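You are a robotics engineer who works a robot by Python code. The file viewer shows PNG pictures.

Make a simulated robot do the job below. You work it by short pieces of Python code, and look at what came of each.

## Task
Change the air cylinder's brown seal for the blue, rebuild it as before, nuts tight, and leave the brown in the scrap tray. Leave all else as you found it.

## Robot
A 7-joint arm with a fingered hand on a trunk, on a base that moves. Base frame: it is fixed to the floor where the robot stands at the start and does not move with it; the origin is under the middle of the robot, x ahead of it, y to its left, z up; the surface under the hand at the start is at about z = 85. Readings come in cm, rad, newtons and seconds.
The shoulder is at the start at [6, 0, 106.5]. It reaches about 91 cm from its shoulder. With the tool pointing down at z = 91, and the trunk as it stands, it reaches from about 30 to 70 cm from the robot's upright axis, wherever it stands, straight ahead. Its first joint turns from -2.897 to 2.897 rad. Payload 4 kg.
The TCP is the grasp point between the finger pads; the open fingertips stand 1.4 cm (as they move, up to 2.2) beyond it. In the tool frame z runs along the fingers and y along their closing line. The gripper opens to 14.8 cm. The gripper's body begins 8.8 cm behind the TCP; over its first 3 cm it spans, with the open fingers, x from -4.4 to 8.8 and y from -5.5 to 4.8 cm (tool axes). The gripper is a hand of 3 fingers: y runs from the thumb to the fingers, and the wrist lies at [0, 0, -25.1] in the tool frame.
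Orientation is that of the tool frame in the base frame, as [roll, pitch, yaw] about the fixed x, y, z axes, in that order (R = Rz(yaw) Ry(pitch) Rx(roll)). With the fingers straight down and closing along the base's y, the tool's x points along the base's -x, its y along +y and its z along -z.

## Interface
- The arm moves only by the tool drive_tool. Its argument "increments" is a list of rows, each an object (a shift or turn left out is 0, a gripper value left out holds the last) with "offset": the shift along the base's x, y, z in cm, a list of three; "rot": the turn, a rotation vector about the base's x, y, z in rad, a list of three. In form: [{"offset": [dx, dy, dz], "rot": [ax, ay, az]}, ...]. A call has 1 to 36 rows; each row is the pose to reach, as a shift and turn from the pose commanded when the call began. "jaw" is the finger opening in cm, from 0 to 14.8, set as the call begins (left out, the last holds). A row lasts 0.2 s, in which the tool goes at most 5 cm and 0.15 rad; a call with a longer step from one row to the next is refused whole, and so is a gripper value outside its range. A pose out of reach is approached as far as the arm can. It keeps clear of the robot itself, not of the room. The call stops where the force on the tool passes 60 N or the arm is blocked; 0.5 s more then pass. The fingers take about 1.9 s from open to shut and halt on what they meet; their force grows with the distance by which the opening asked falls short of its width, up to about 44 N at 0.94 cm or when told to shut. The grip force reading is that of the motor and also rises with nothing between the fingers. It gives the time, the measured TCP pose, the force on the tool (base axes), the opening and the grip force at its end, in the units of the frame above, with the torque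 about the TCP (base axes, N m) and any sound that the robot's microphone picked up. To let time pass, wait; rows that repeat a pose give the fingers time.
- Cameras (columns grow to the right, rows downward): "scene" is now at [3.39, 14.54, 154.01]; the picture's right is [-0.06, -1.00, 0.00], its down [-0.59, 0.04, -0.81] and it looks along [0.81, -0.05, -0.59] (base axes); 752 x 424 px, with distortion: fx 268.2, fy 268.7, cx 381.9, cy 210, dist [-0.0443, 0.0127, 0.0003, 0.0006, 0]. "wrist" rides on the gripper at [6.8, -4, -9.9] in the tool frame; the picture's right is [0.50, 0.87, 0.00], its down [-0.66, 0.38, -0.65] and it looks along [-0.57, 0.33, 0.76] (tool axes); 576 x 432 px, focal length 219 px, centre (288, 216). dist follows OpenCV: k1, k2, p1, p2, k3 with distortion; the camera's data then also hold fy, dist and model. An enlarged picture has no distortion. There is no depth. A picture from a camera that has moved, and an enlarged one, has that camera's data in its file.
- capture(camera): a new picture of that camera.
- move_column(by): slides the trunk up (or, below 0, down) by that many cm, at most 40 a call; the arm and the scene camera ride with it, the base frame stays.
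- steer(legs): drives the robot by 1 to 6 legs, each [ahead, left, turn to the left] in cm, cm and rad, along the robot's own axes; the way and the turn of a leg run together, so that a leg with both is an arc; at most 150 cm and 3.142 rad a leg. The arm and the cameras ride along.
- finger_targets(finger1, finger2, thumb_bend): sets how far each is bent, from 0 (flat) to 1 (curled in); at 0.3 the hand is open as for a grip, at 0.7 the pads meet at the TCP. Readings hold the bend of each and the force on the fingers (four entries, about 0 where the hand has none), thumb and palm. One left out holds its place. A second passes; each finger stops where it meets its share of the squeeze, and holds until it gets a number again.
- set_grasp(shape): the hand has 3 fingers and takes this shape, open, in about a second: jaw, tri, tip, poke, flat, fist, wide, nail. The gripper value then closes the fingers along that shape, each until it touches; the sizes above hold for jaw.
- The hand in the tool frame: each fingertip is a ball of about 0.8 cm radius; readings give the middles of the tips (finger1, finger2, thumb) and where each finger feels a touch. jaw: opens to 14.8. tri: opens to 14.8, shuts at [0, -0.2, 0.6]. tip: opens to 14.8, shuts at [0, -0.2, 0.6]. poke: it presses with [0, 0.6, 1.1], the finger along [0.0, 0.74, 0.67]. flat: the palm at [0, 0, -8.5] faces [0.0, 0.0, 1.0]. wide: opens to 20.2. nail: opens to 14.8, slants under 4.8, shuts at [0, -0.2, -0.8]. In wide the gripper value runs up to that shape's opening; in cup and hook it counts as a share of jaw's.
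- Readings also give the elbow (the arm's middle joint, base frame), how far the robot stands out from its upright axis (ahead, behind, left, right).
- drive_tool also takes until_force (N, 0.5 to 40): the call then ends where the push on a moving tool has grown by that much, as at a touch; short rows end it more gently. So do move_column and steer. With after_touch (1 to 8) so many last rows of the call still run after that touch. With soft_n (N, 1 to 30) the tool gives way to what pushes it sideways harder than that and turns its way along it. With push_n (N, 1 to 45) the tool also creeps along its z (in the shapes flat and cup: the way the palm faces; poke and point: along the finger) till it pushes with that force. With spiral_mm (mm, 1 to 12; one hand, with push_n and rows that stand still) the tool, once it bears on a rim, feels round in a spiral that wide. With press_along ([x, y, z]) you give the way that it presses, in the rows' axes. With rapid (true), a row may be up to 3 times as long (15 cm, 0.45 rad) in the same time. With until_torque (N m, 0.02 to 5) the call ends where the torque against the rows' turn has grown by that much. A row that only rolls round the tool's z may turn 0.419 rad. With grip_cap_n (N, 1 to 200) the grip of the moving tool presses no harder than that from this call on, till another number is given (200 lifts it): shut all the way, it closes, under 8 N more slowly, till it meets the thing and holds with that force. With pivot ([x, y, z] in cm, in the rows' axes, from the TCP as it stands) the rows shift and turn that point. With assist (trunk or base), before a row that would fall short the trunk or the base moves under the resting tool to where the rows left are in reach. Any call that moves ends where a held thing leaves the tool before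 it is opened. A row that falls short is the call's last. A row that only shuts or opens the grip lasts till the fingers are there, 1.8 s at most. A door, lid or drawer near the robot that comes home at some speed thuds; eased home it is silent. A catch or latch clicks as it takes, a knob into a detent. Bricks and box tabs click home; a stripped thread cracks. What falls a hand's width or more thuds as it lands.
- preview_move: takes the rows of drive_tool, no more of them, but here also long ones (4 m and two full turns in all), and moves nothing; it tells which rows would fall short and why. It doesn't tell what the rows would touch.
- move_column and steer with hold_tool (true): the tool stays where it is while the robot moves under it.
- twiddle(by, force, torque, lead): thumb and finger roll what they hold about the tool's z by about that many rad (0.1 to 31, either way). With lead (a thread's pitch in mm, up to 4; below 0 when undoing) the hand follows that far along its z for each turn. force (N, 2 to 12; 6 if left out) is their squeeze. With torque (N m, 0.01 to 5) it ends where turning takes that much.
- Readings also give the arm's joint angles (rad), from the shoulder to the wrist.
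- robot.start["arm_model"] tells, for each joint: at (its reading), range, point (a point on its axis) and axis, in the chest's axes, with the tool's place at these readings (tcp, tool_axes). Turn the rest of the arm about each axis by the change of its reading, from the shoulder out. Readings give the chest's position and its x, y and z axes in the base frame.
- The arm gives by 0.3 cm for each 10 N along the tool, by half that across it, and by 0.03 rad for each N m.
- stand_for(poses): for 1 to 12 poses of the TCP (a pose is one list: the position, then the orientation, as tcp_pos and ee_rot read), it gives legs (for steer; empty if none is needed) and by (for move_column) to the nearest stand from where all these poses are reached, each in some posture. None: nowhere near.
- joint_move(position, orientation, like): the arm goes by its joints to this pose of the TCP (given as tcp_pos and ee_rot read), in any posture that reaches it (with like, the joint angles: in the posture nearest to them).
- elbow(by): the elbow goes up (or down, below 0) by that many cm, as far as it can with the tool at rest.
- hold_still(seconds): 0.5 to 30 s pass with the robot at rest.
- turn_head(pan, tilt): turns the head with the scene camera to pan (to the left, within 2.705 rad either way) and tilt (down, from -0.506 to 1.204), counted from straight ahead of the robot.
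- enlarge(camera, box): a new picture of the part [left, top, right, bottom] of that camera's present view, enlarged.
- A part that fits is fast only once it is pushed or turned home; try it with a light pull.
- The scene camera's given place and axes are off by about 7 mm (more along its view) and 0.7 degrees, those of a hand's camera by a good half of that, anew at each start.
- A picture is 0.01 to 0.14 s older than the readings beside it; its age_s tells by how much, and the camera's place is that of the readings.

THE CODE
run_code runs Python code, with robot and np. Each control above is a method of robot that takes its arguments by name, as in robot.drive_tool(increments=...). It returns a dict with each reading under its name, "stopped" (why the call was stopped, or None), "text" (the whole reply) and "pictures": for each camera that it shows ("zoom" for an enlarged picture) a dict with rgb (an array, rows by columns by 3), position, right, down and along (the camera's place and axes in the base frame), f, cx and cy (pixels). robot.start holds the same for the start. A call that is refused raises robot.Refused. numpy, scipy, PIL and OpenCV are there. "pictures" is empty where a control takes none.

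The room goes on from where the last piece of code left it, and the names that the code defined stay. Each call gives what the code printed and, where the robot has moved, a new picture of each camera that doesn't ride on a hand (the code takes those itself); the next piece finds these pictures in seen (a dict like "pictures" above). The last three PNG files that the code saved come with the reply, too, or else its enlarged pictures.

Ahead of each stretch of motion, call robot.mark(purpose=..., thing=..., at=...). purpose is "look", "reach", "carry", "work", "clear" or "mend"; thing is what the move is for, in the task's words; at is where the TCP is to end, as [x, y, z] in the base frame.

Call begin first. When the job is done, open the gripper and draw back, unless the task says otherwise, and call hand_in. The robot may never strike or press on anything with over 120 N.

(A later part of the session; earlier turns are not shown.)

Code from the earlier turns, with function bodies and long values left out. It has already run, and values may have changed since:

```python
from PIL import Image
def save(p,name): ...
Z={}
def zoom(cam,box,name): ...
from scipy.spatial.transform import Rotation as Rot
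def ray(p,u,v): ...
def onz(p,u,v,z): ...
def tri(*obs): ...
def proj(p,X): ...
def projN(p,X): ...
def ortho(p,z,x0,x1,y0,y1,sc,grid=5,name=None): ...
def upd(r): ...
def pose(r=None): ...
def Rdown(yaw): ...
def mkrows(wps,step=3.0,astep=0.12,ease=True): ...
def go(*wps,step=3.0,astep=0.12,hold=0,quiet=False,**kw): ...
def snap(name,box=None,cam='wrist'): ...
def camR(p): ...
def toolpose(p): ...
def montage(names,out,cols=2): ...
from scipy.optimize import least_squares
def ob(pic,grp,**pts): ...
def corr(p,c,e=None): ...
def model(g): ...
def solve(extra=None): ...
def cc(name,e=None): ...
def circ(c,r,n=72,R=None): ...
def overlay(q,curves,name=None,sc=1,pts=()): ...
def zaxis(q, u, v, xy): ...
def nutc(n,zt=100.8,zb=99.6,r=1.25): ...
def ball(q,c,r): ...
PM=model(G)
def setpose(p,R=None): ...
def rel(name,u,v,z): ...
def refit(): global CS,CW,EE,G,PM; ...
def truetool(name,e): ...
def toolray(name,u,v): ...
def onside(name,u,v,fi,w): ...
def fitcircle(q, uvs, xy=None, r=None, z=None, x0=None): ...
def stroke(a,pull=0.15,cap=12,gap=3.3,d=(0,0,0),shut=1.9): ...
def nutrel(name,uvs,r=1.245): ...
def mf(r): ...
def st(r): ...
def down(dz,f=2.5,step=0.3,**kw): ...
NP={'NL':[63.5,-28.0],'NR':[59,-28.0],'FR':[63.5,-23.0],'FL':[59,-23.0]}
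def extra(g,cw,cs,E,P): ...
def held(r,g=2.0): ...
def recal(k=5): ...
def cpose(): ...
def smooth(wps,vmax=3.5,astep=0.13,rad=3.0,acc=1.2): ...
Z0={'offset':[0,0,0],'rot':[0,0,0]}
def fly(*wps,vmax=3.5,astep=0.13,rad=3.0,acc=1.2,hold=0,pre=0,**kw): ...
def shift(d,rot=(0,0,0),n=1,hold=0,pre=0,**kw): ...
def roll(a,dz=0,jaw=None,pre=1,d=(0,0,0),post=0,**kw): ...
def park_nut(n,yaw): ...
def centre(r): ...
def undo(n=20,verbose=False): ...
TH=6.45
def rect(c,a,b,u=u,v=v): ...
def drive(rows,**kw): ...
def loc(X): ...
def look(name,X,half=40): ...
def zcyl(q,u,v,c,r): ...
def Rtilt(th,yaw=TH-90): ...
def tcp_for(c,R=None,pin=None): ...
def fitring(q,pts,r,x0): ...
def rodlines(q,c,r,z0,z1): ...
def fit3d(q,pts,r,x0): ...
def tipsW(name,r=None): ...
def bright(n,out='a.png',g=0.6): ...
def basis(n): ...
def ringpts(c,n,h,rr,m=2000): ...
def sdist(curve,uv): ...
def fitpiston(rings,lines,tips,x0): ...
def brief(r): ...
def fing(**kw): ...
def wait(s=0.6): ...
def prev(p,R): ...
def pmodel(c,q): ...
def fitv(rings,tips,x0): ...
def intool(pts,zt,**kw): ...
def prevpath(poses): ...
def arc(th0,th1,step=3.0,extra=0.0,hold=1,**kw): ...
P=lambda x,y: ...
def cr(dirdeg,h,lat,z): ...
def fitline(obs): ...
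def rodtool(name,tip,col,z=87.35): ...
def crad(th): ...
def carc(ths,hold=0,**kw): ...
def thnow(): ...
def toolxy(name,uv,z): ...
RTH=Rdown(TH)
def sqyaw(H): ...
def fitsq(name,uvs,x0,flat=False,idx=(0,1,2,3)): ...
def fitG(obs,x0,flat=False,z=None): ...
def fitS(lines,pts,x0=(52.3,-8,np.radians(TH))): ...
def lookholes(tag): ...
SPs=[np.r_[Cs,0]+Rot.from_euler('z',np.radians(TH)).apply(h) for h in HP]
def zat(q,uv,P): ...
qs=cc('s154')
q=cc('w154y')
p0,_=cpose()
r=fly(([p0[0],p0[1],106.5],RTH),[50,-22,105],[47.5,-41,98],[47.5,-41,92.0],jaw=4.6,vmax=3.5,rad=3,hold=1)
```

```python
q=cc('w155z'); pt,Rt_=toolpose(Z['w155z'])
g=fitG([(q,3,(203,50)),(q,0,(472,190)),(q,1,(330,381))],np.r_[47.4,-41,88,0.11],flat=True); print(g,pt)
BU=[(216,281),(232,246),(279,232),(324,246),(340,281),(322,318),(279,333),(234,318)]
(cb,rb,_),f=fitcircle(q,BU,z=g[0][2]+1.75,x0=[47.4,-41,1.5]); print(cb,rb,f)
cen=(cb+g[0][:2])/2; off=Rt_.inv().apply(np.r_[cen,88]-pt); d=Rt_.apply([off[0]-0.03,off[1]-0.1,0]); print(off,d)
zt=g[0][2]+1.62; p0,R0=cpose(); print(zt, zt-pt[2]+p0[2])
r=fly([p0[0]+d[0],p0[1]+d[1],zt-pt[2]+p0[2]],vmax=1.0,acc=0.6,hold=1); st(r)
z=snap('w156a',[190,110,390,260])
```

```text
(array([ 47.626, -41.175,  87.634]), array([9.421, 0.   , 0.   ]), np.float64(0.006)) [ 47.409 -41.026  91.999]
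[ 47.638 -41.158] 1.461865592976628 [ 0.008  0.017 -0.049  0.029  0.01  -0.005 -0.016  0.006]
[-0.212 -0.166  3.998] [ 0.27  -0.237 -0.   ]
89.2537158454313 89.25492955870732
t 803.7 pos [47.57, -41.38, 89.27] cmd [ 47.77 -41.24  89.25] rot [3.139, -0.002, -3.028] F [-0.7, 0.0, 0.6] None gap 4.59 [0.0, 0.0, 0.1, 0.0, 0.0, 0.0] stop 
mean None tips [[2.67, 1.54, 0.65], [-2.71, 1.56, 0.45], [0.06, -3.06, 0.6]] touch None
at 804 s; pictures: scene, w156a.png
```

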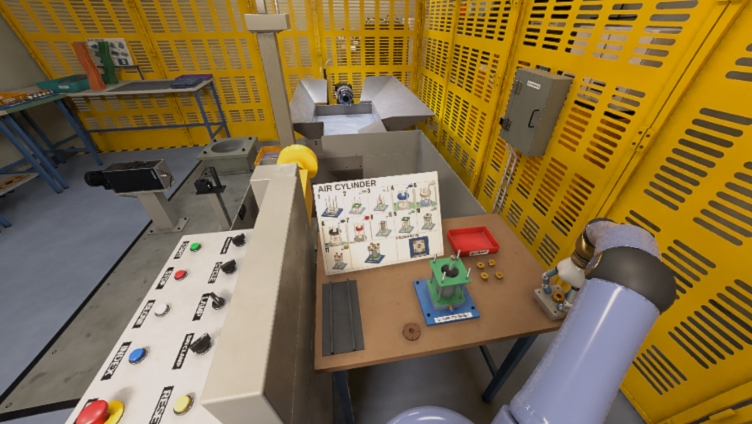

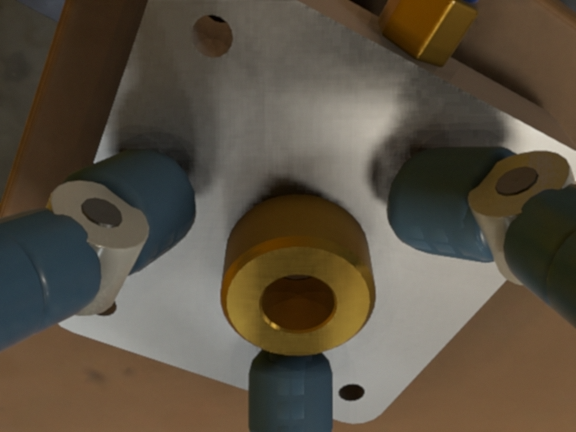

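```python
q=cc('w156a'); pt,Rt_=toolpose(Z['w156a'])
g=fitG([(q,3,(212,36)),(q,1,(351,392))],np.r_[47.6,-41.1,87.63,0.16],flat=True,z=87.634); off=Rt_.inv().apply(g[0]-pt); print(g,off,Rt_.inv().apply(onz(q,298,302,89.38)-pt))
d=Rt_.apply([off[0]-0.05,off[1]-0.08,0]); print(d)
d=d if np.linalg.norm(d)>0.08 else 0*d
r=drive([{'offset':[float(d[0]),float(d[1]),0]}]*4,jaw=0,grip_cap_n=16); brief(r); st(r); print(centre(r))
z=snap('w157a',[190,110,390,260])
if np.linalg.norm(centre(r))<0.22:
    robot.mark(purpose='carry',thing='head',at=[52.3,-8.0,101.1])
    rows=[{'offset':[0,0,z]} for z in (0.2,0.5,0.9,1.2,1.2,1.2)]
    r=drive(rows); brief(r); st(r); print(centre(r))
    z=snap('w157z',[190,110,390,260])
```

```text
(array([ 47.422, -41.326,  87.634]), array([9.31, 0.  , 0.  ]), np.float64(0.005)) [0.019 0.201 1.571] [ 0.051  0.194 -0.175]
[ 0.018  0.123 -0.   ]
t 804.9 pos [47.55, -41.29, 89.19] cmd [ 47.79 -41.11  89.25] rot [3.139, -0.002, -3.028] F [-1.9, -0.5, 0.3] [-0.45 -0.02  1.24] gap 2.52 [7.7, 8.0, 0.0, 0.0, 8.1, 0.0] stop 
mean [-0.45 -0.02  1.24] tips [[1.73, 1.03, 0.64], [-2.03, 1.12, 0.57], [0.07, -1.98, 0.54]] touch [[1.3, 0.72, 0.59], [-1.46, 0.74, 0.62], [-0.02, -1.51, 0.6]]
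[0.081 0.044 0.   ]
t 806.2 pos [47.84, -41.32, 90.37] cmd [ 47.79 -41.11  90.45] rot [3.139, -0.002, -3.028] F [0.2, 0.5, -5.8] [-0.11  0.17 -5.52] gap 2.52 [13.7, 14.2, 0.1, 0.1, 14.5, 0.0] stop 
mean [-0.11  0.17 -5.52] tips [[1.64, 0.99, 0.49], [-1.94, 1.14, 0.59], [0.01, -1.88, 0.63]] touch [[1.3, 0.71, 0.54], [-1.55, 0.78, 0.65], [-0.15, -1.43, 0.59]]
[0.125 0.14  0.   ]
at 806 s; pictures: scene, w157a.png, w157z.png
```

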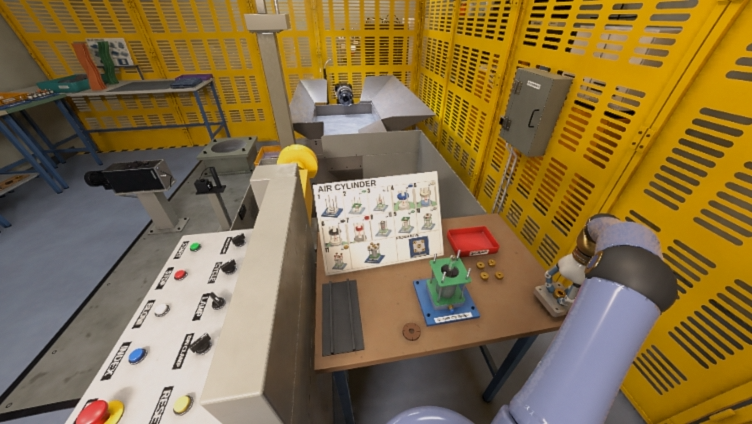

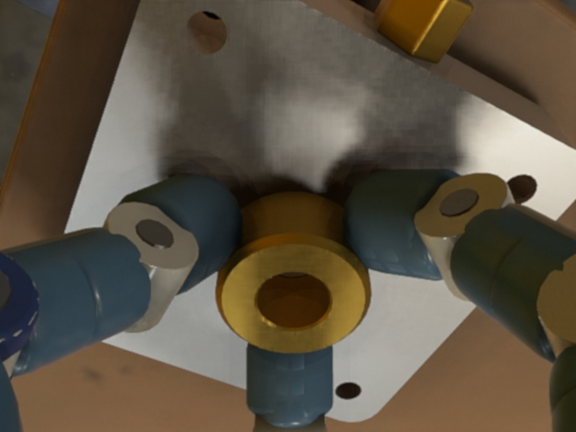

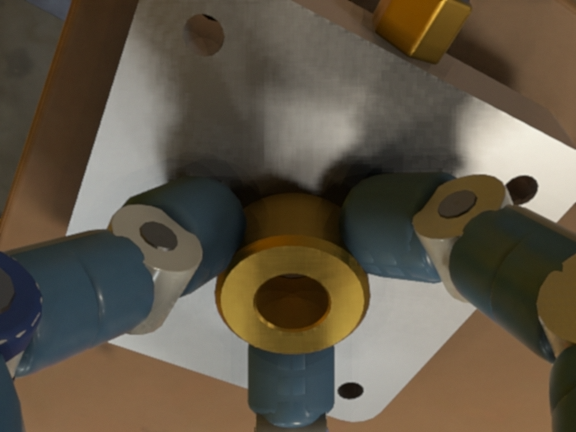

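```python
q=cc('w157z'); pt,Rt_=toolpose(Z['w157z'])
g=fitG([(q,3,(205,34)),(q,0,(522,189)),(q,1,(350,391))],np.r_[47.6,-41.1,88.8,0.16],flat=True); HOFF=Rt_.inv().apply(g[0]-pt); print(g,HOFF)
print(fitG([(q,3,(205,34)),(q,0,(522,189)),(q,1,(350,391))],np.r_[47.6,-41.1,88.8,0.16]))
p0,R0=cpose(); RH2=Rot.from_euler('z',np.radians(TH-g[1][0]))*R0
tg=np.array([52.28,-8.04,0])-RH2.apply([HOFF[0],HOFF[1],0]); print(tg)
r=fly(([p0[0],p0[1]+0.5,96],R0),([50.3,-25,109.5],RH2),([tg[0],tg[1],109.5],RH2),([tg[0],tg[1],108.2],RH2),vmax=2.8,acc=0.6,rad=4,hold=2); st(r)
z=snap('w158z',[190,50,410,260]); s=snap('s158',[415,220,495,295],cam='scene')
```

```text
(array([ 47.91 , -41.219,  88.901]), array([9.788, 0.   , 0.   ]), np.float64(0.012)) [0.044 0.108 1.528]
(array([ 47.884, -41.237,  88.982]), array([ 9.633, -0.987,  0.133]), np.float64(0.0))
[52.33  -8.146 -0.   ]
t 810.7 pos [52.36, -8.23, 108.26] cmd [ 52.33  -8.15 108.2 ] rot [3.139, -0.001, -3.084] F [0.4, 0.7, -5.4] [-0.06 -0.45 -5.36] gap 2.52 [11.8, 16.0, 0.1, 0.0, 16.2, 0.1] stop 
mean [-0.06 -0.45 -5.36] tips [[1.64, 0.99, 0.49], [-1.97, 1.06, 0.56], [0.01, -1.88, 0.63]] touch [[1.12, 0.71, 0.57], [-1.75, 0.63, 0.59], [-0.06, -1.54, 0.62]]
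at 811 s; pictures: scene, w158z.png, s158.png
```

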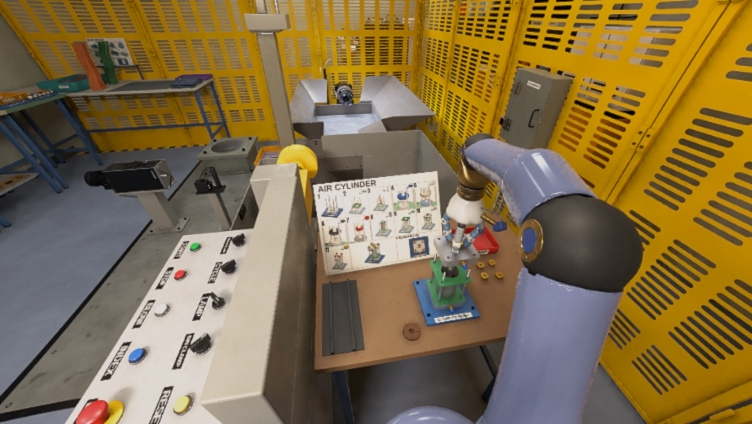

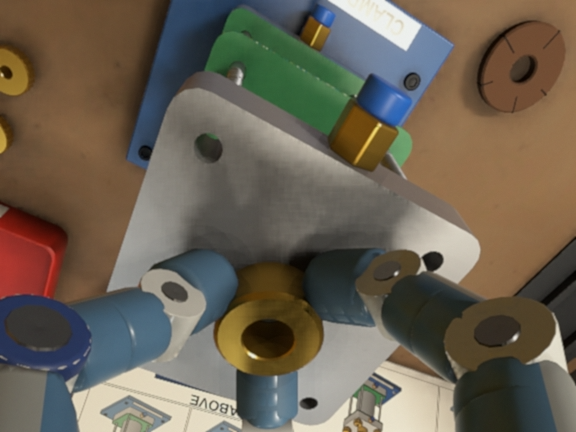

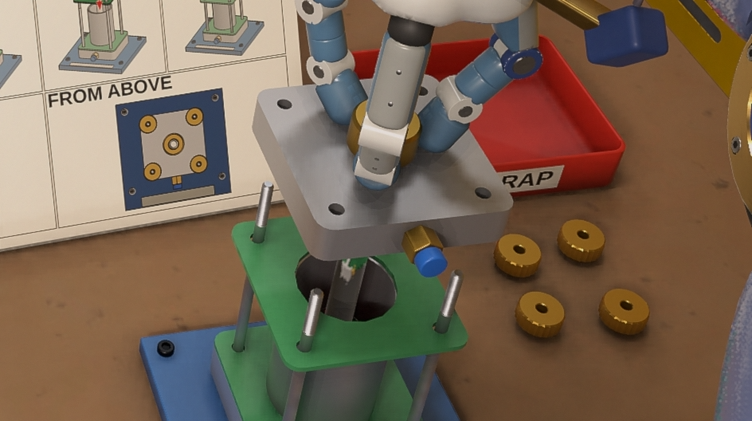

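```python
z=snap('w158y',[190,110,390,260]); s=snap('s158b',[428,233,484,277],cam='scene')
Image.fromarray(s['rgb']).resize((1504,842),Image.BICUBIC).save('n.png')
a=Z['w157z']['rgb'].astype(float); b=z['rgb'].astype(float)
Image.fromarray(np.clip(np.stack([a.mean(2),b.mean(2),b.mean(2)],-1)*1.3,0,255).astype(np.uint8)).resize((1152,864),Image.BICUBIC).save('a.png')
```

```text
at 811 s; pictures: s158b.png, n.png, a.png
```

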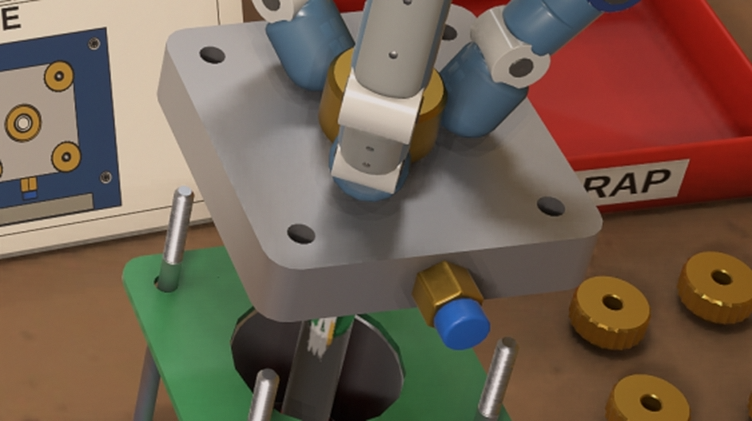

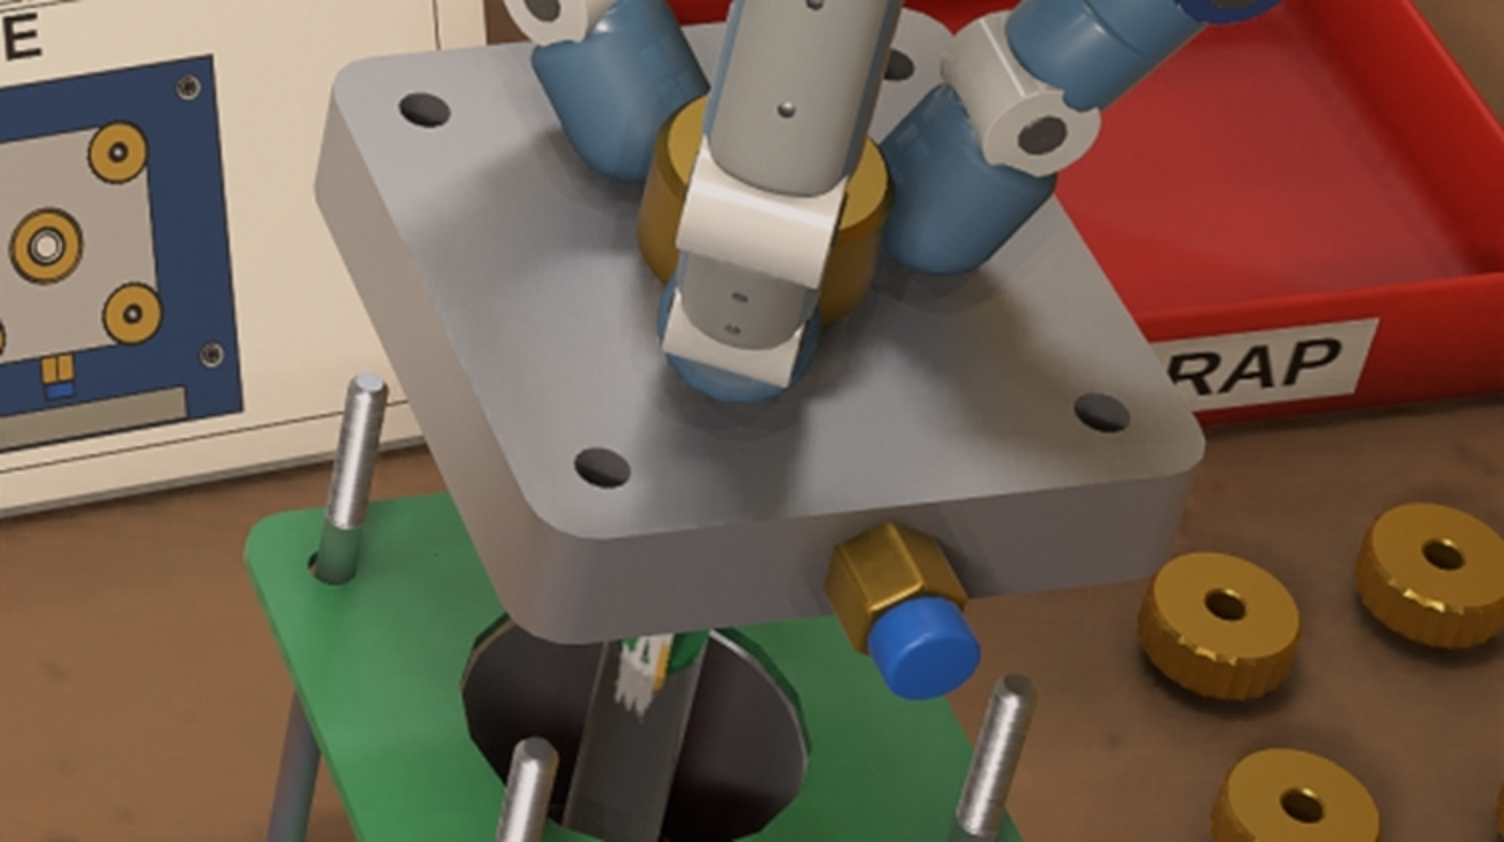

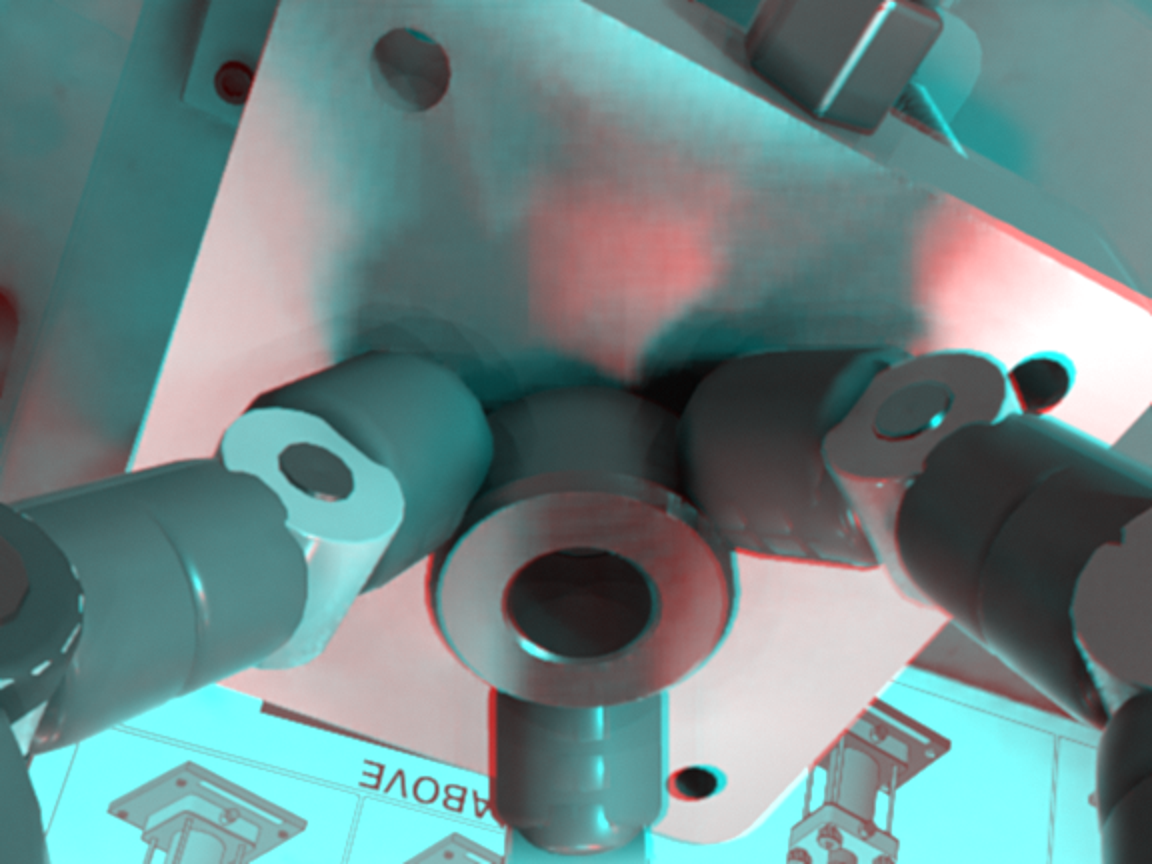

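```python
q=cc('w158y'); pt,Rt_=toolpose(Z['w158y'])
ow=[(q,3,(205,34.5)),(q,0,(520,192)),(q,1,(346,391.5))]
gw=fitG(ow,np.r_[52.3,-8,106.7,0.11],flat=True); print('wrist flat',gw,pt); gw2=fitG(ow,np.r_[52.3,-8,106.7,0.11]); print('wrist free',gw2)
qz=cc('w158z'); print('NR stud in wrist',onz(qz,236,73,97.4), SPs[3])
qs=cc('s158b'); os_=[(qs,1,(212.5,54.5)),(qs,0,(301,234)),(qs,3,(551,206.5)),(qs,2,(444.5,33))]
gs=fitG(os_,np.r_[52.3,-8,106.7,0.11],flat=True,z=gw[0][2]); print('scene flat',gs); print('scene free z',fitG(os_,np.r_[52.3,-8,106.7,0.11],flat=True)); print('scene tilt',fitG(os_,np.r_[52.3,-8,106.7,0.11],z=gw[0][2]))
ss=fitS([],[(qs,1,(184.5,190.5),101.45),(qs,0,(268,373.5),101.45),(qs,3,(508.5,341.5),101.45)]); print('studs',ss)
```

```text
wrist flat (array([ 52.572,  -8.248, 106.523]), array([6.033, 0.   , 0.   ]), np.float64(0.017)) [ 52.579  -8.322 108.051]
wrist free (array([ 52.533,  -8.273, 106.637]), array([ 5.828, -1.333,  0.24 ]), np.float64(0.0))
NR stud in wrist [ 49.374 -11.915  97.4  ] [ 49.185 -11.911   0.   ]
scene flat (array([ 52.658,  -8.301, 106.523]), array([5.793, 0.   , 0.   ]), np.float64(0.048))
scene free z (array([ 52.684,  -8.313, 106.497]), array([5.793, 0.   , 0.   ]), np.float64(0.047))
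scene tilt (array([ 52.657,  -8.303, 106.523]), array([6.072, 1.008, 0.1  ]), np.float64(0.018))
studs (array([52.351, -8.086]), np.float64(6.333693944997723), array([ 0.006,  0.002, -0.005,  0.003, -0.001, -0.006]))
at 811 s; pictures: none, as the robot has not moved
```

```python
robot.mark(purpose='work',thing='head',at=[52.3,-8.0,101.1])
rows=[{'offset':[-0.12,0.18,-0.25*k],'rot':[0,0,float(np.radians(0.4))]} for k in range(0,12)]
r=drive(rows,until_force=4.5); brief(r); st(r)
z=snap('w159y',[190,90,390,260]); s=snap('s159',[426,238,482,282],cam='scene'); print(toolpose(z)[0])
Image.fromarray(s['rgb']).resize((1504,842),Image.BICUBIC).save('n.png')
```

```text
t 813.6 pos [52.09, -8.04, 105.3] cmd [ 52.21  -7.97 105.45] rot [3.14, -0.001, -3.076] F [0.6, 0.2, -6.7] None gap 2.49 [11.0, 14.8, 0.0, 0.0, 15.9, 0.0] stop 
mean None tips [[1.71, 0.81, 0.57], [-1.97, 1.06, 0.56], [0.02, -1.91, 0.56]] touch [[1.25, 0.67, 0.62], [-1.62, 0.83, 0.57], [-0.19, -1.51, 0.58]]
[ 52.233  -7.966 105.155]
at 814 s; pictures: scene, w159y.png, s159.png, n.png
```

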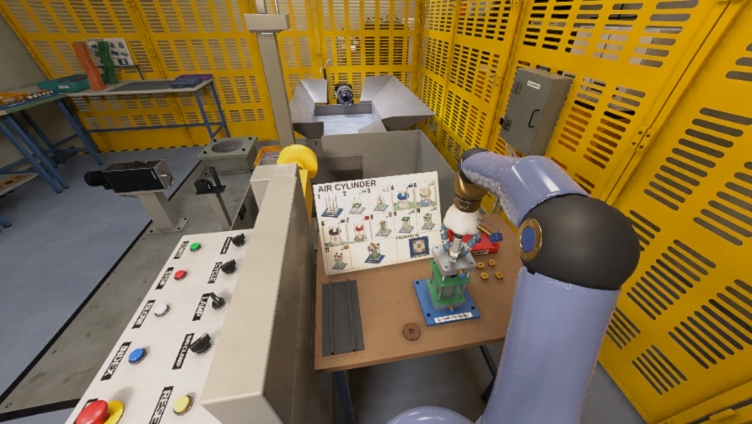

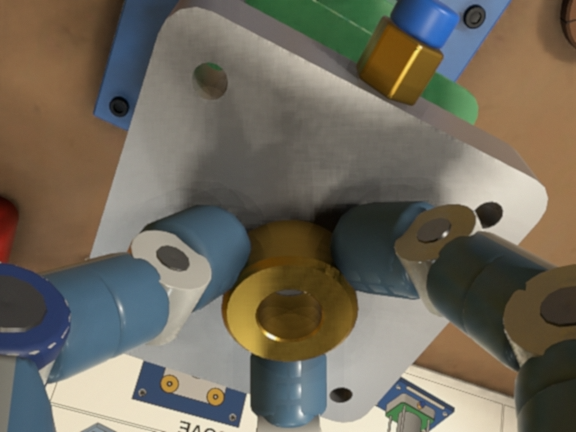

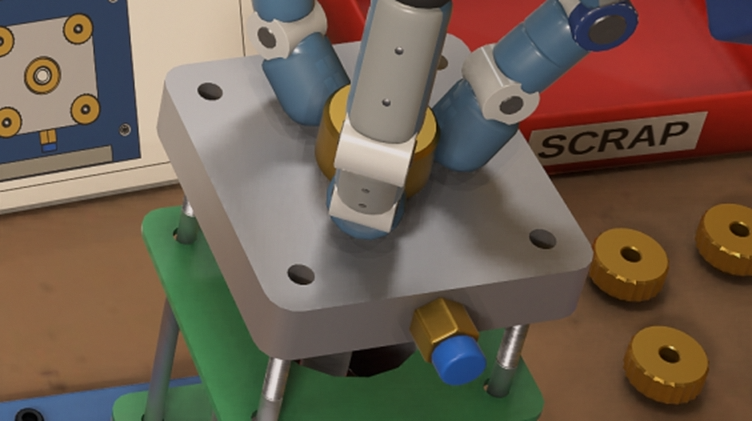

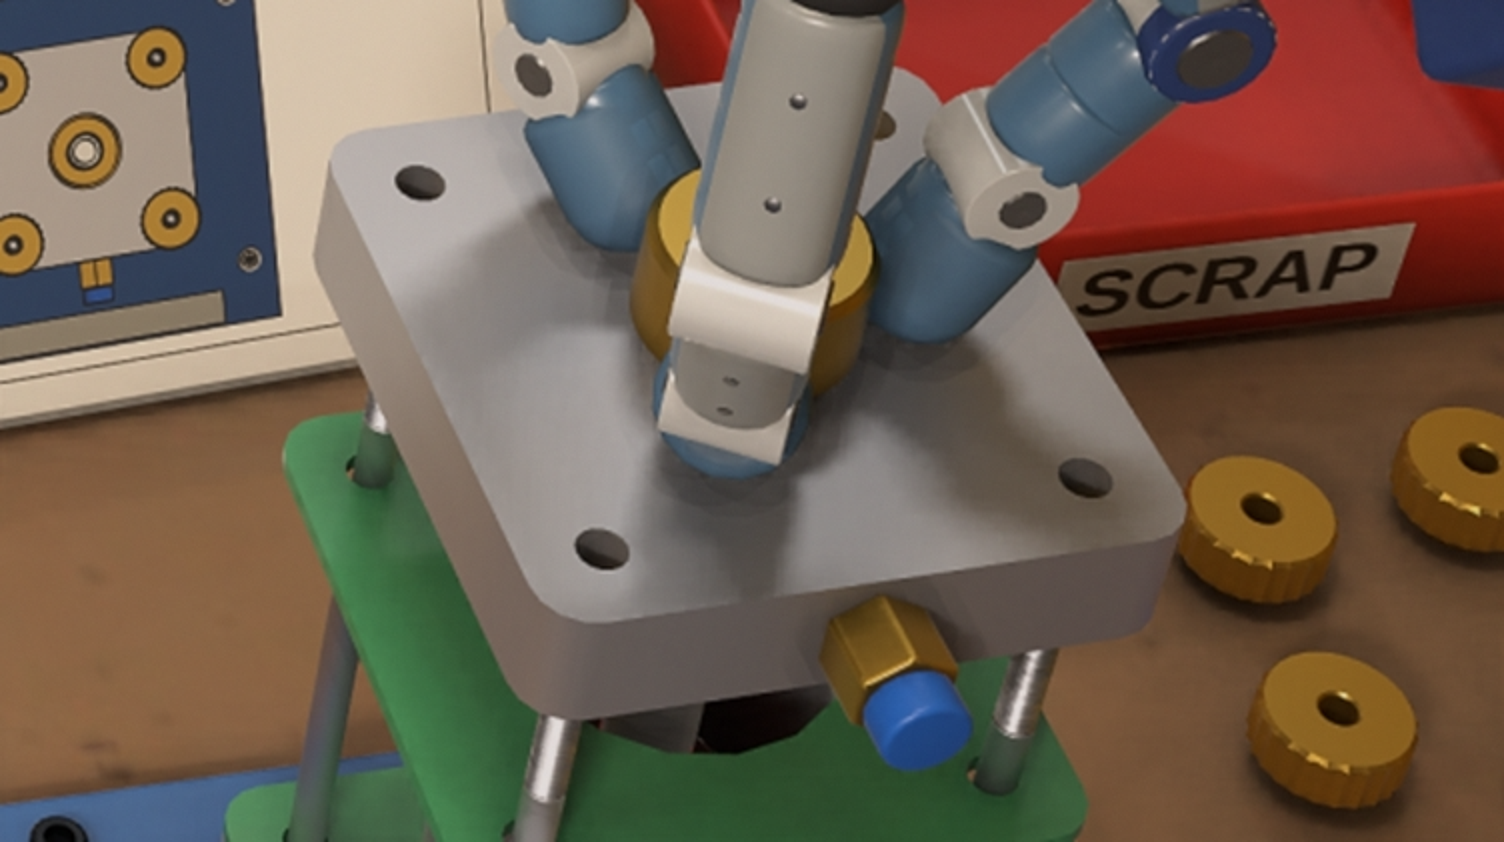

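```python
qs=cc('s159'); os_=[(qs,1,(210,91.5)),(qs,0,(301,274.5)),(qs,3,(542.5,238.5))]
gs=fitG(os_,np.r_[52.3,-8,103.7,0.11],flat=True,z=103.72); print('scene',gs)
ss=fitS([(qs,1,(188,212)),(qs,0,(277,362)),(qs,3,(516,330))],[(qs,1,(186,237),97.45),(qs,3,(498,390),97.45)]); print('studs',ss)
q=cc('w159y'); ow=[(q,3,(211,81)),(q,0,(488,214)),(q,1,(341,395))]; print('wrist',fitG(ow,np.r_[52.3,-8,103.7,0.11],flat=True))
```

```text
scene (array([ 52.256,  -8.019, 103.72 ]), array([7.443, 0.   , 0.   ]), np.float64(0.026))
studs (array([52.27 , -8.018]), np.float64(6.377724320935439), array([ 0.048,  0.01 , -0.043,  0.016, -0.018, -0.015, -0.018]))
wrist (array([ 52.25 ,  -7.915, 103.525]), array([7.497, 0.   , 0.   ]), np.float64(0.031))
at 814 s; pictures: none, as the robot has not moved
```

```python
rz=float(np.radians(-0.9))
rows=[{'offset':[0.02,0,0],'rot':[0,0,rz]}]+[{'offset':[0.02,0,-z],'rot':[0,0,rz]} for z in list(np.arange(0.15,0.91,0.15))+list(np.arange(1.2,4.75,0.25))]
r=drive(rows,until_force=5); brief(r); st(r)
z=snap('w160y',[190,90,390,260]); s=snap('s160',[424,243,480,287],cam='scene'); print(toolpose(z)[0])
```

```text
t 818.6 pos [52.12, -8.03, 101.39] cmd [ 52.23  -7.97 101.39] rot [3.139, 0.002, -3.093] F [-2.5, 1.1, 2.0] None gap 2.49 [12.7, 13.6, 0.0, 0.0, 12.8, 0.1] stop stopped in row 22: the force on the tool changed by as much as was ask
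mean None tips [[1.27, 0.84, 0.39], [-1.75, 1.02, 0.47], [0.02, -1.61, 0.35]] touch [[1.18, 0.62, 0.75], [-1.74, 0.86, 0.91], [-0.01, -1.45, 0.33]]
[ 52.157  -8.046 101.309]
at 819 s; pictures: scene, w160y.png, s160.png
```

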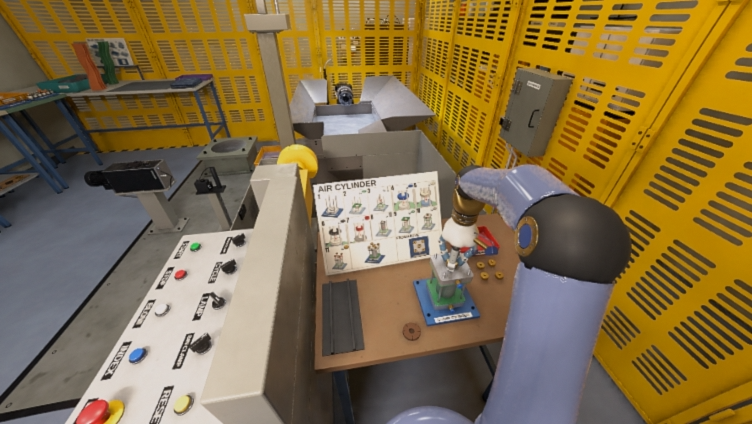

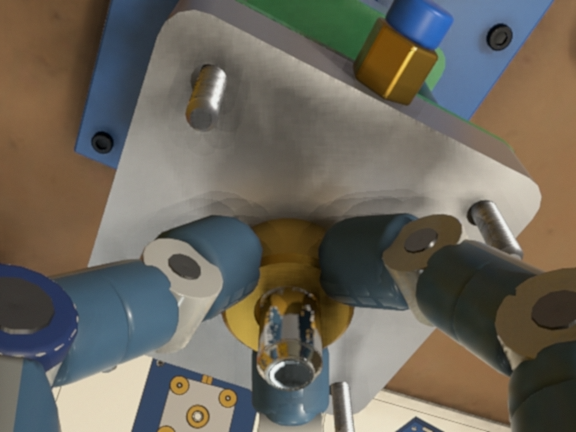

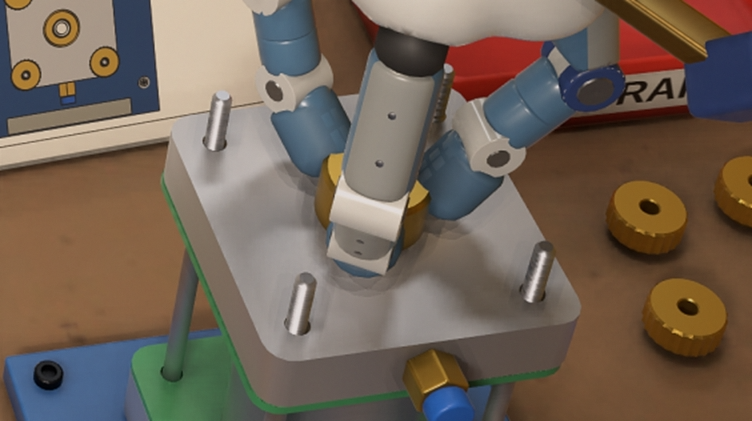

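```python
qs=cc('s160')
top=[zat(qs,(298,326),SPs[0]),zat(qs,(215,143),SPs[1]),zat(qs,(533,293),SPs[3])]; tips=[zat(qs,(304,278),SPs[0]),zat(qs,(221,96),SPs[1]),zat(qs,(544,247),SPs[3])]
print(top,tips,np.array(tips)-top)
print(NP); print(PM)
```

```text
[99.54, 99.54, 99.57] [101.51, 101.52, 101.47] [1.97 1.98 1.9 ]
{'NL': [63.6, -28.08, -15], 'NR': [np.float64(58.83473070155629), np.float64(-28.069288700818102), -30], 'FR': [np.float64(63.229461073378786), np.float64(-22.988016076479894), -15], 'FL': [np.float64(59.20406596019512), np.float64(-23.165945355694507), 0]}
{'tNL': array([ 48.396,  -4.953, 101.453]), 'bNL': array([45.747, -1.935, 86.431]), 'lNL': array([43.372, -3.509, 86.201]), 'tNR': array([ 49.178, -11.908, 101.453]), 'bNR': array([ 47.267, -15.44 ,  86.431]), 'lNR': array([ 44.601, -14.433,  86.201]), 'tFL': array([ 55.351,  -4.171, 101.453]), 'bFL': array([57.325, -0.632, 86.431]), 'lFL': array([44.76 , -3.352, 86.201]), 'tFR': array([ 56.133, -11.126, 101.453]), 'bFR': array([ 58.844, -14.137,  86.431]), 'lFR': array([ 45.99 , -14.277,  86.201])}
at 819 s; pictures: none, as the robot has not moved
```

```python
GAPY={'NL':-8.3,'NR':-38.3,'FR':-68.3,'FL':21.7}; IDX={'NL':0,'FL':1,'FR':2,'NR':3}
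LEFT=['FL','NR','FR','NL']
def pickyaw(n):
    c=np.array(NP[n][:2],float); best=None
    for y in np.arange(-75,76,5):
        cl=9
        for m in LEFT:
            if m==n: continue
            for a in (y+30,y+150,y+270):
                t=c+2.8*np.array([np.cos(np.radians(a)),np.sin(np.radians(a))]); cl=min(cl,np.linalg.norm(t-np.array(NP[m][:2],float))-2.15)
        sc=min(cl,0.9)-abs(y-GAPY[n]-30)*0.002
        if best is None or sc>best[0]: best=(sc,y,cl)
    return best[1],best[2]
def hover_nut(n,first=()):
    y,cl=pickyaw(n); R=Rdown(y); x_,y_=map(float,NP[n][:2]); print('yaw',y,'clear',cl)
    robot.mark(purpose='reach',thing='nut',at=[x_,y_,86.6])
    r=fly(*first,([x_-1,y_+2,103],R),([x_,y_,95],R),([x_,y_,89.2],R),jaw=3.8,vmax=3.5,rad=4,hold=1); st(r)
    z=snap('nh',[250,140,334,203]); return r
robot.mark(purpose='clear',thing='head',at=[52.25,-8.0,106])
r=shift([0,0,0],jaw=4.0); st(r)
p0,R0=cpose()
r=hover_nut('FL',first=[([p0[0],p0[1],107.5],R0)])
p=snap('w161')
```

```text
t 820.9 pos [52.07, -8.1, 101.6] cmd [ 52.23  -7.97 101.39] rot [3.14, 0.0, -3.092] F [-0.5, 0.7, -0.6] [-0.29  0.14  3.21] gap 4.04 [0.0, 0.1, 0.0, 0.0, 0.1, 0.0] stop 
mean [-0.29  0.14  3.21] tips [[2.48, 1.57, 0.59], [-2.48, 1.41, 0.55], [-0.05, -2.75, 0.61]] touch None
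yaw 40 clear 1.0669705297250247
t 824.3 pos [59.1, -23.46, 88.78] cmd [ 59.2  -23.17  89.2 ] rot [3.14, 0.002, -2.439] F [1.0, 0.3, 0.4] None gap 3.75 [0.0, 0.0, 0.1, 0.0, 0.0, 0.1] stop 
mean None tips [[2.27, 1.45, 0.4], [-2.33, 1.26, 0.64], [-0.03, -2.69, 0.66]] touch None
at 824 s; pictures: scene, nh.png, w161.png
```

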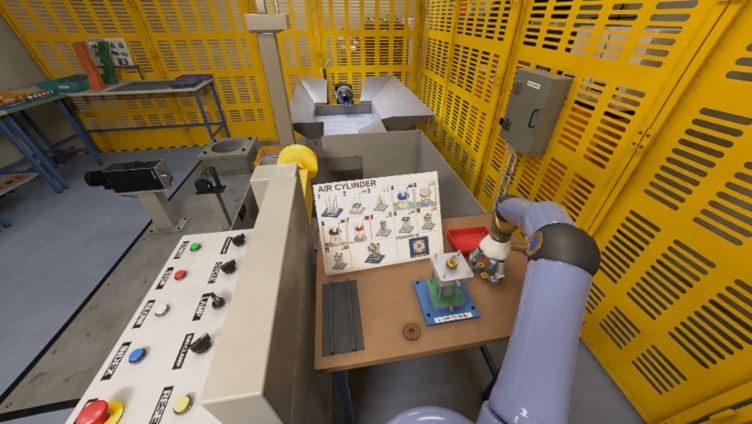

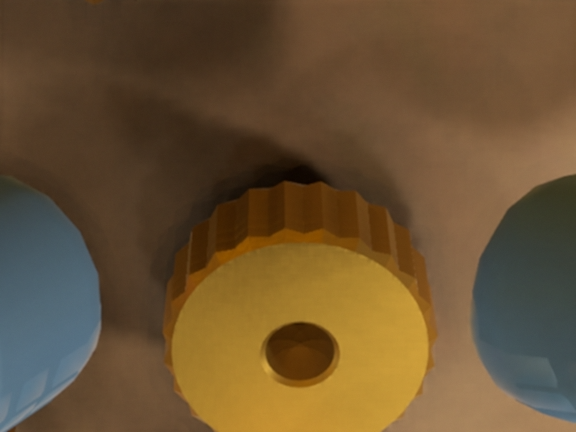

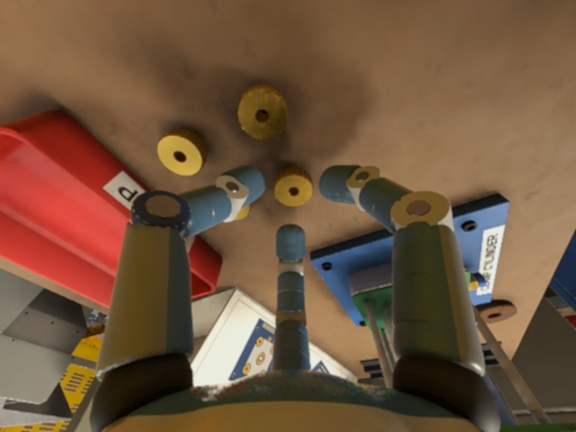

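```python
recal(1)
def pick_nut(n,uv,name='nh'):
    q=cc(name); pt,Rt_=toolpose(Z[name]); pr=pose()[0]; zt=(pt[2]+pr[2])/2
    X=onz(q,*uv,86.57+(pt[2]-zt)); off=Rt_.inv().apply(X-pt); d=Rt_.apply([off[0]-0.03,off[1]-0.08,0]); p0,_=cpose(); print('nut',X,'off',off,'z',zt)
    r=fly([p0[0]+d[0],p0[1]+d[1],p0[2]-(zt-86.65)],vmax=1.0,acc=0.7)
    a=snap('na',[250,165,334,228])
    r=drive([Z0]*3,jaw=0,grip_cap_n=12); brief(r); st(r); print('centre',centre(r))
    if not held(r) or np.linalg.norm(centre(r))>0.3: return r
    robot.mark(purpose='carry',thing='nut',at=[float(SPs[IDX[n]][0]),float(SPs[IDX[n]][1]),101.6])
    r=drive([{'offset':[0,0,z]} for z in (0.3,0.9,1.7,2.4)]); brief(r); st(r)
    snap('nb',[250,165,334,228]); return r
r=pick_nut('FL',(300,354))
```

```text
recal [-0.104 -0.294 -0.42 ] [ 0.003 -0.001  0.004]
nut [ 58.93  -23.147  86.581] off [0.07  0.239 2.221] z 88.79086294767009
t 825.4 pos [58.97, -23.17, 86.73] cmd [ 58.97 -23.36  86.64] rot [3.14, 0.002, -2.439] F [-0.2, 0.2, 0.1] None gap 3.75 [0.0, 0.0, 0.0, 0.0, 0.1, 0.1] stop 
t 827.0 pos [58.96, -23.17, 86.72] cmd [ 58.97 -23.36  86.64] rot [3.14, 0.002, -2.439] F [-0.1, -0.6, 0.4] [-0.03  0.21  0.06] gap 2.23 [11.0, 10.7, 0.0, 0.1, 10.7, 0.0] stop 
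mean [-0.03  0.21  0.06] tips [[1.72, 1.03, 0.53], [-1.59, 0.95, 0.64], [0.03, -1.82, 0.47]] touch [[1.24, 0.73, 0.61], [-1.1, 0.65, 0.62], [0.11, -1.19, 0.5]]
centre [-0.142  0.029  0.   ]
t 828.3 pos [58.94, -23.13, 89.25] cmd [ 58.97 -23.36  89.04] rot [-3.142, 0.002, -2.439] F [0.1, 0.5, 0.9] None gap 2.23 [10.9, 10.9, 0.0, 0.1, 10.1, 0.0] stop 
mean None tips [[1.65, 0.9, 0.46], [-1.53, 0.83, 0.6], [0.03, -1.65, 0.51]] touch [[1.21, 0.81, 0.58], [-1.07, 0.59, 0.6], [-0.05, -1.24, 0.53]]
at 828 s; pictures: scene, na.png, nb.png
```

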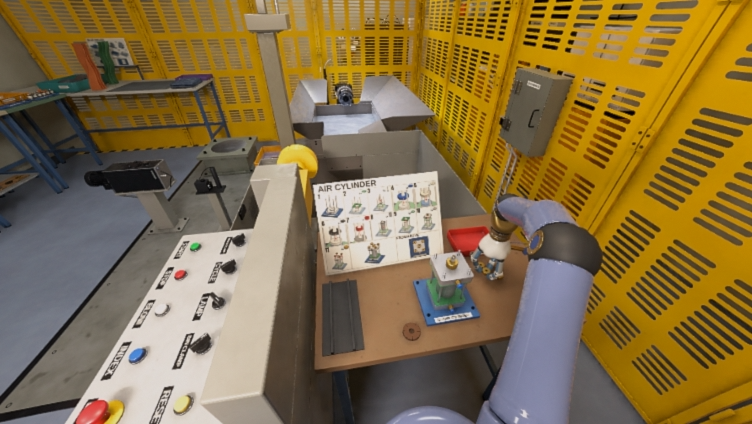

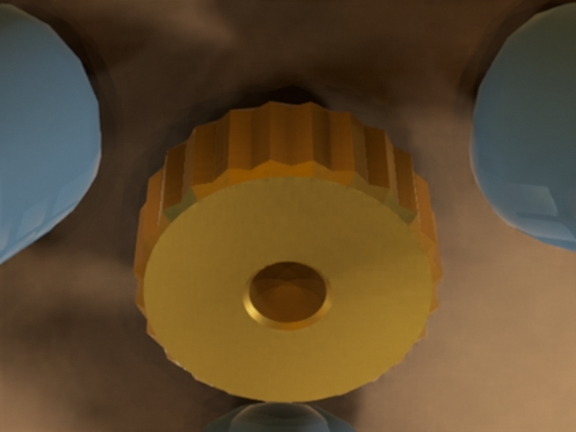

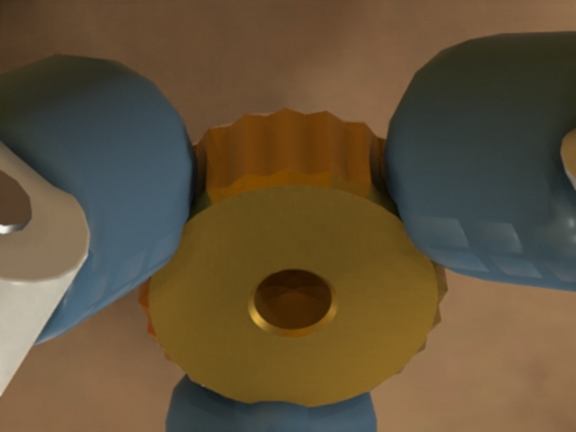

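```python
def carry_nut(n,uv,ztop=0.13):
    global NOFF
    q=cc('nb'); pt,Rt_=toolpose(Z['nb']); NOFF=Rt_.inv().apply(onz(q,*uv,pt[2]-ztop)-pt); print('nut in tool',NOFF)
    R=Rdown(GAPY[n]+38); tg=SPs[IDX[n]]-R.apply([NOFF[0],NOFF[1],0])+np.r_[-BIAS,0]; p0,R0=cpose()
    r=fly(([p0[0],p0[1],97],R0),([p0[0]*0.7+tg[0]*0.3,p0[1]*0.7+tg[1]*0.3,105.8],R),([tg[0],tg[1],105.8],R),([tg[0],tg[1],104.5],R),vmax=3,acc=0.7,rad=3,hold=2); st(r)
    snap('nc',[250,115,334,228]); snap('sc',[420,225,490,285],cam='scene'); return r
BIAS=np.array([0.0,0.1])
r=carry_nut('FL',(294,302))
```

```text
nut in tool [0.2   0.069 0.13 ]
t 832.0 pos [55.3, -3.85, 104.65] cmd [ 55.51  -4.13 104.5 ] rot [3.138, -0.003, -2.103] F [0.0, 1.0, -0.4] [ 0.17  0.15 -0.91] gap 2.2 [12.3, 12.4, 0.1, 0.0, 9.0, 0.0] stop 
mean [ 0.17  0.15 -0.91] tips [[1.68, 0.94, 0.54], [-1.6, 0.89, 0.65], [0.03, -1.65, 0.51]] touch [[1.23, 0.87, 0.61], [-1.08, 0.7, 0.65], [-0.11, -1.14, 0.45]]
at 832 s; pictures: scene, nc.png, sc.png
```

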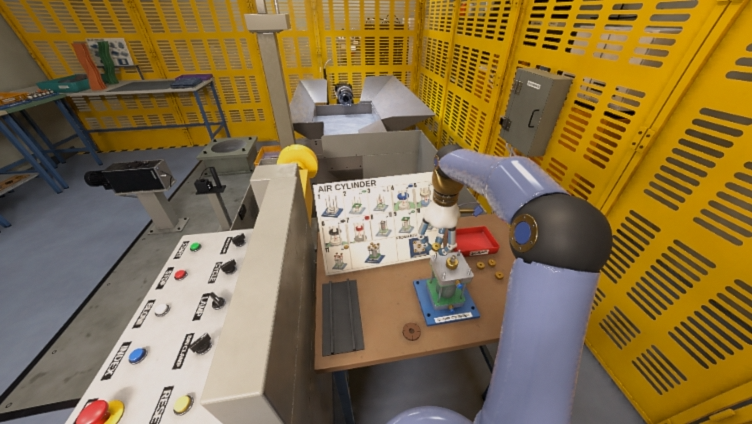

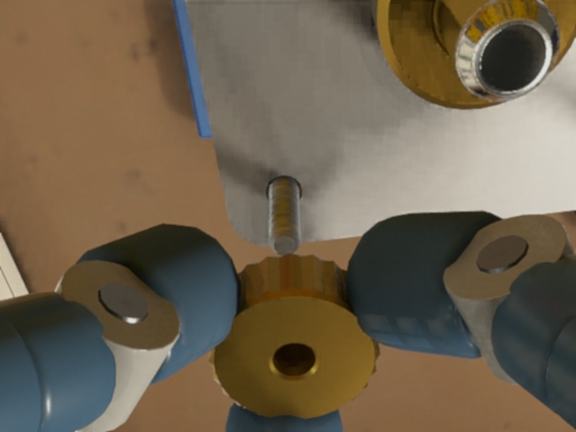

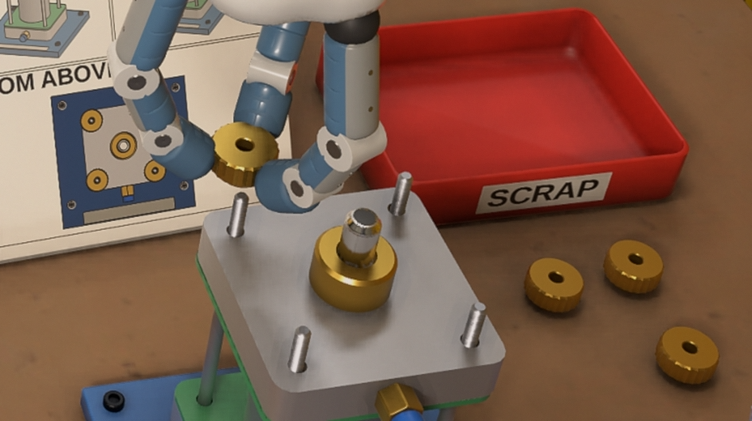

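```python
def nut_offset(wn,ws,sn=None,ss=None,wname='nc',sname='sc'):
    pt,_=toolpose(Z[wname]); zn=(pt[2]+pose()[0][2])/2-0.13; qw=cc(wname); qs=cc(sname); zw=pt[2]-0.13
    def f(x):
        out=list((onz(qw,*ws,zw+x[2])-onz(qw,*wn,zw))[:2]-x[:2])
        if sn is not None: out+=list(0.6*((onz(qs,*ss,zn+x[2])-onz(qs,*sn,zn))[:2]-x[:2]))
        return out+[0.25*(zn+x[2]-101.45)]
    s=least_squares(f,[0,0,-3]); print('offset',s.x,np.round(s.fun,2),'zn',zn); return s.x
d=nut_offset((294,361),(285,246),(244,145),(242,197))
def onto(d):
    p0,_=cpose(); H=-d[2]-1.57   # gap between hub and stud tip
    r=fly(p0+[d[0],d[1],-(H-0.35)],vmax=0.8,acc=0.6,hold=2); st(r)
    snap('nc',[250,125,334,228]); snap('sc',[420,225,490,285],cam='scene'); return r
r=onto(d)
```

```text
offset [ 0.097 -0.273 -2.972] [ 0.01  0.02 -0.02 -0.03  0.02] zn 104.48488686685373
t 833.1 pos [55.44, -4.14, 103.54] cmd [ 55.61  -4.4  103.45] rot [3.138, -0.003, -2.103] F [0.3, -0.2, -1.0] [-0.07  0.28 -0.34] gap 2.19 [12.5, 12.4, 0.1, 0.0, 8.8, 0.0] stop 
mean [-0.07  0.28 -0.34] tips [[1.68, 0.94, 0.54], [-1.6, 0.89, 0.65], [0.03, -1.65, 0.51]] touch [[1.18, 0.93, 0.63], [-1.12, 0.72, 0.64], [0.06, -1.08, 0.54]]
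at 833 s; pictures: scene, nc.png, sc.png
```

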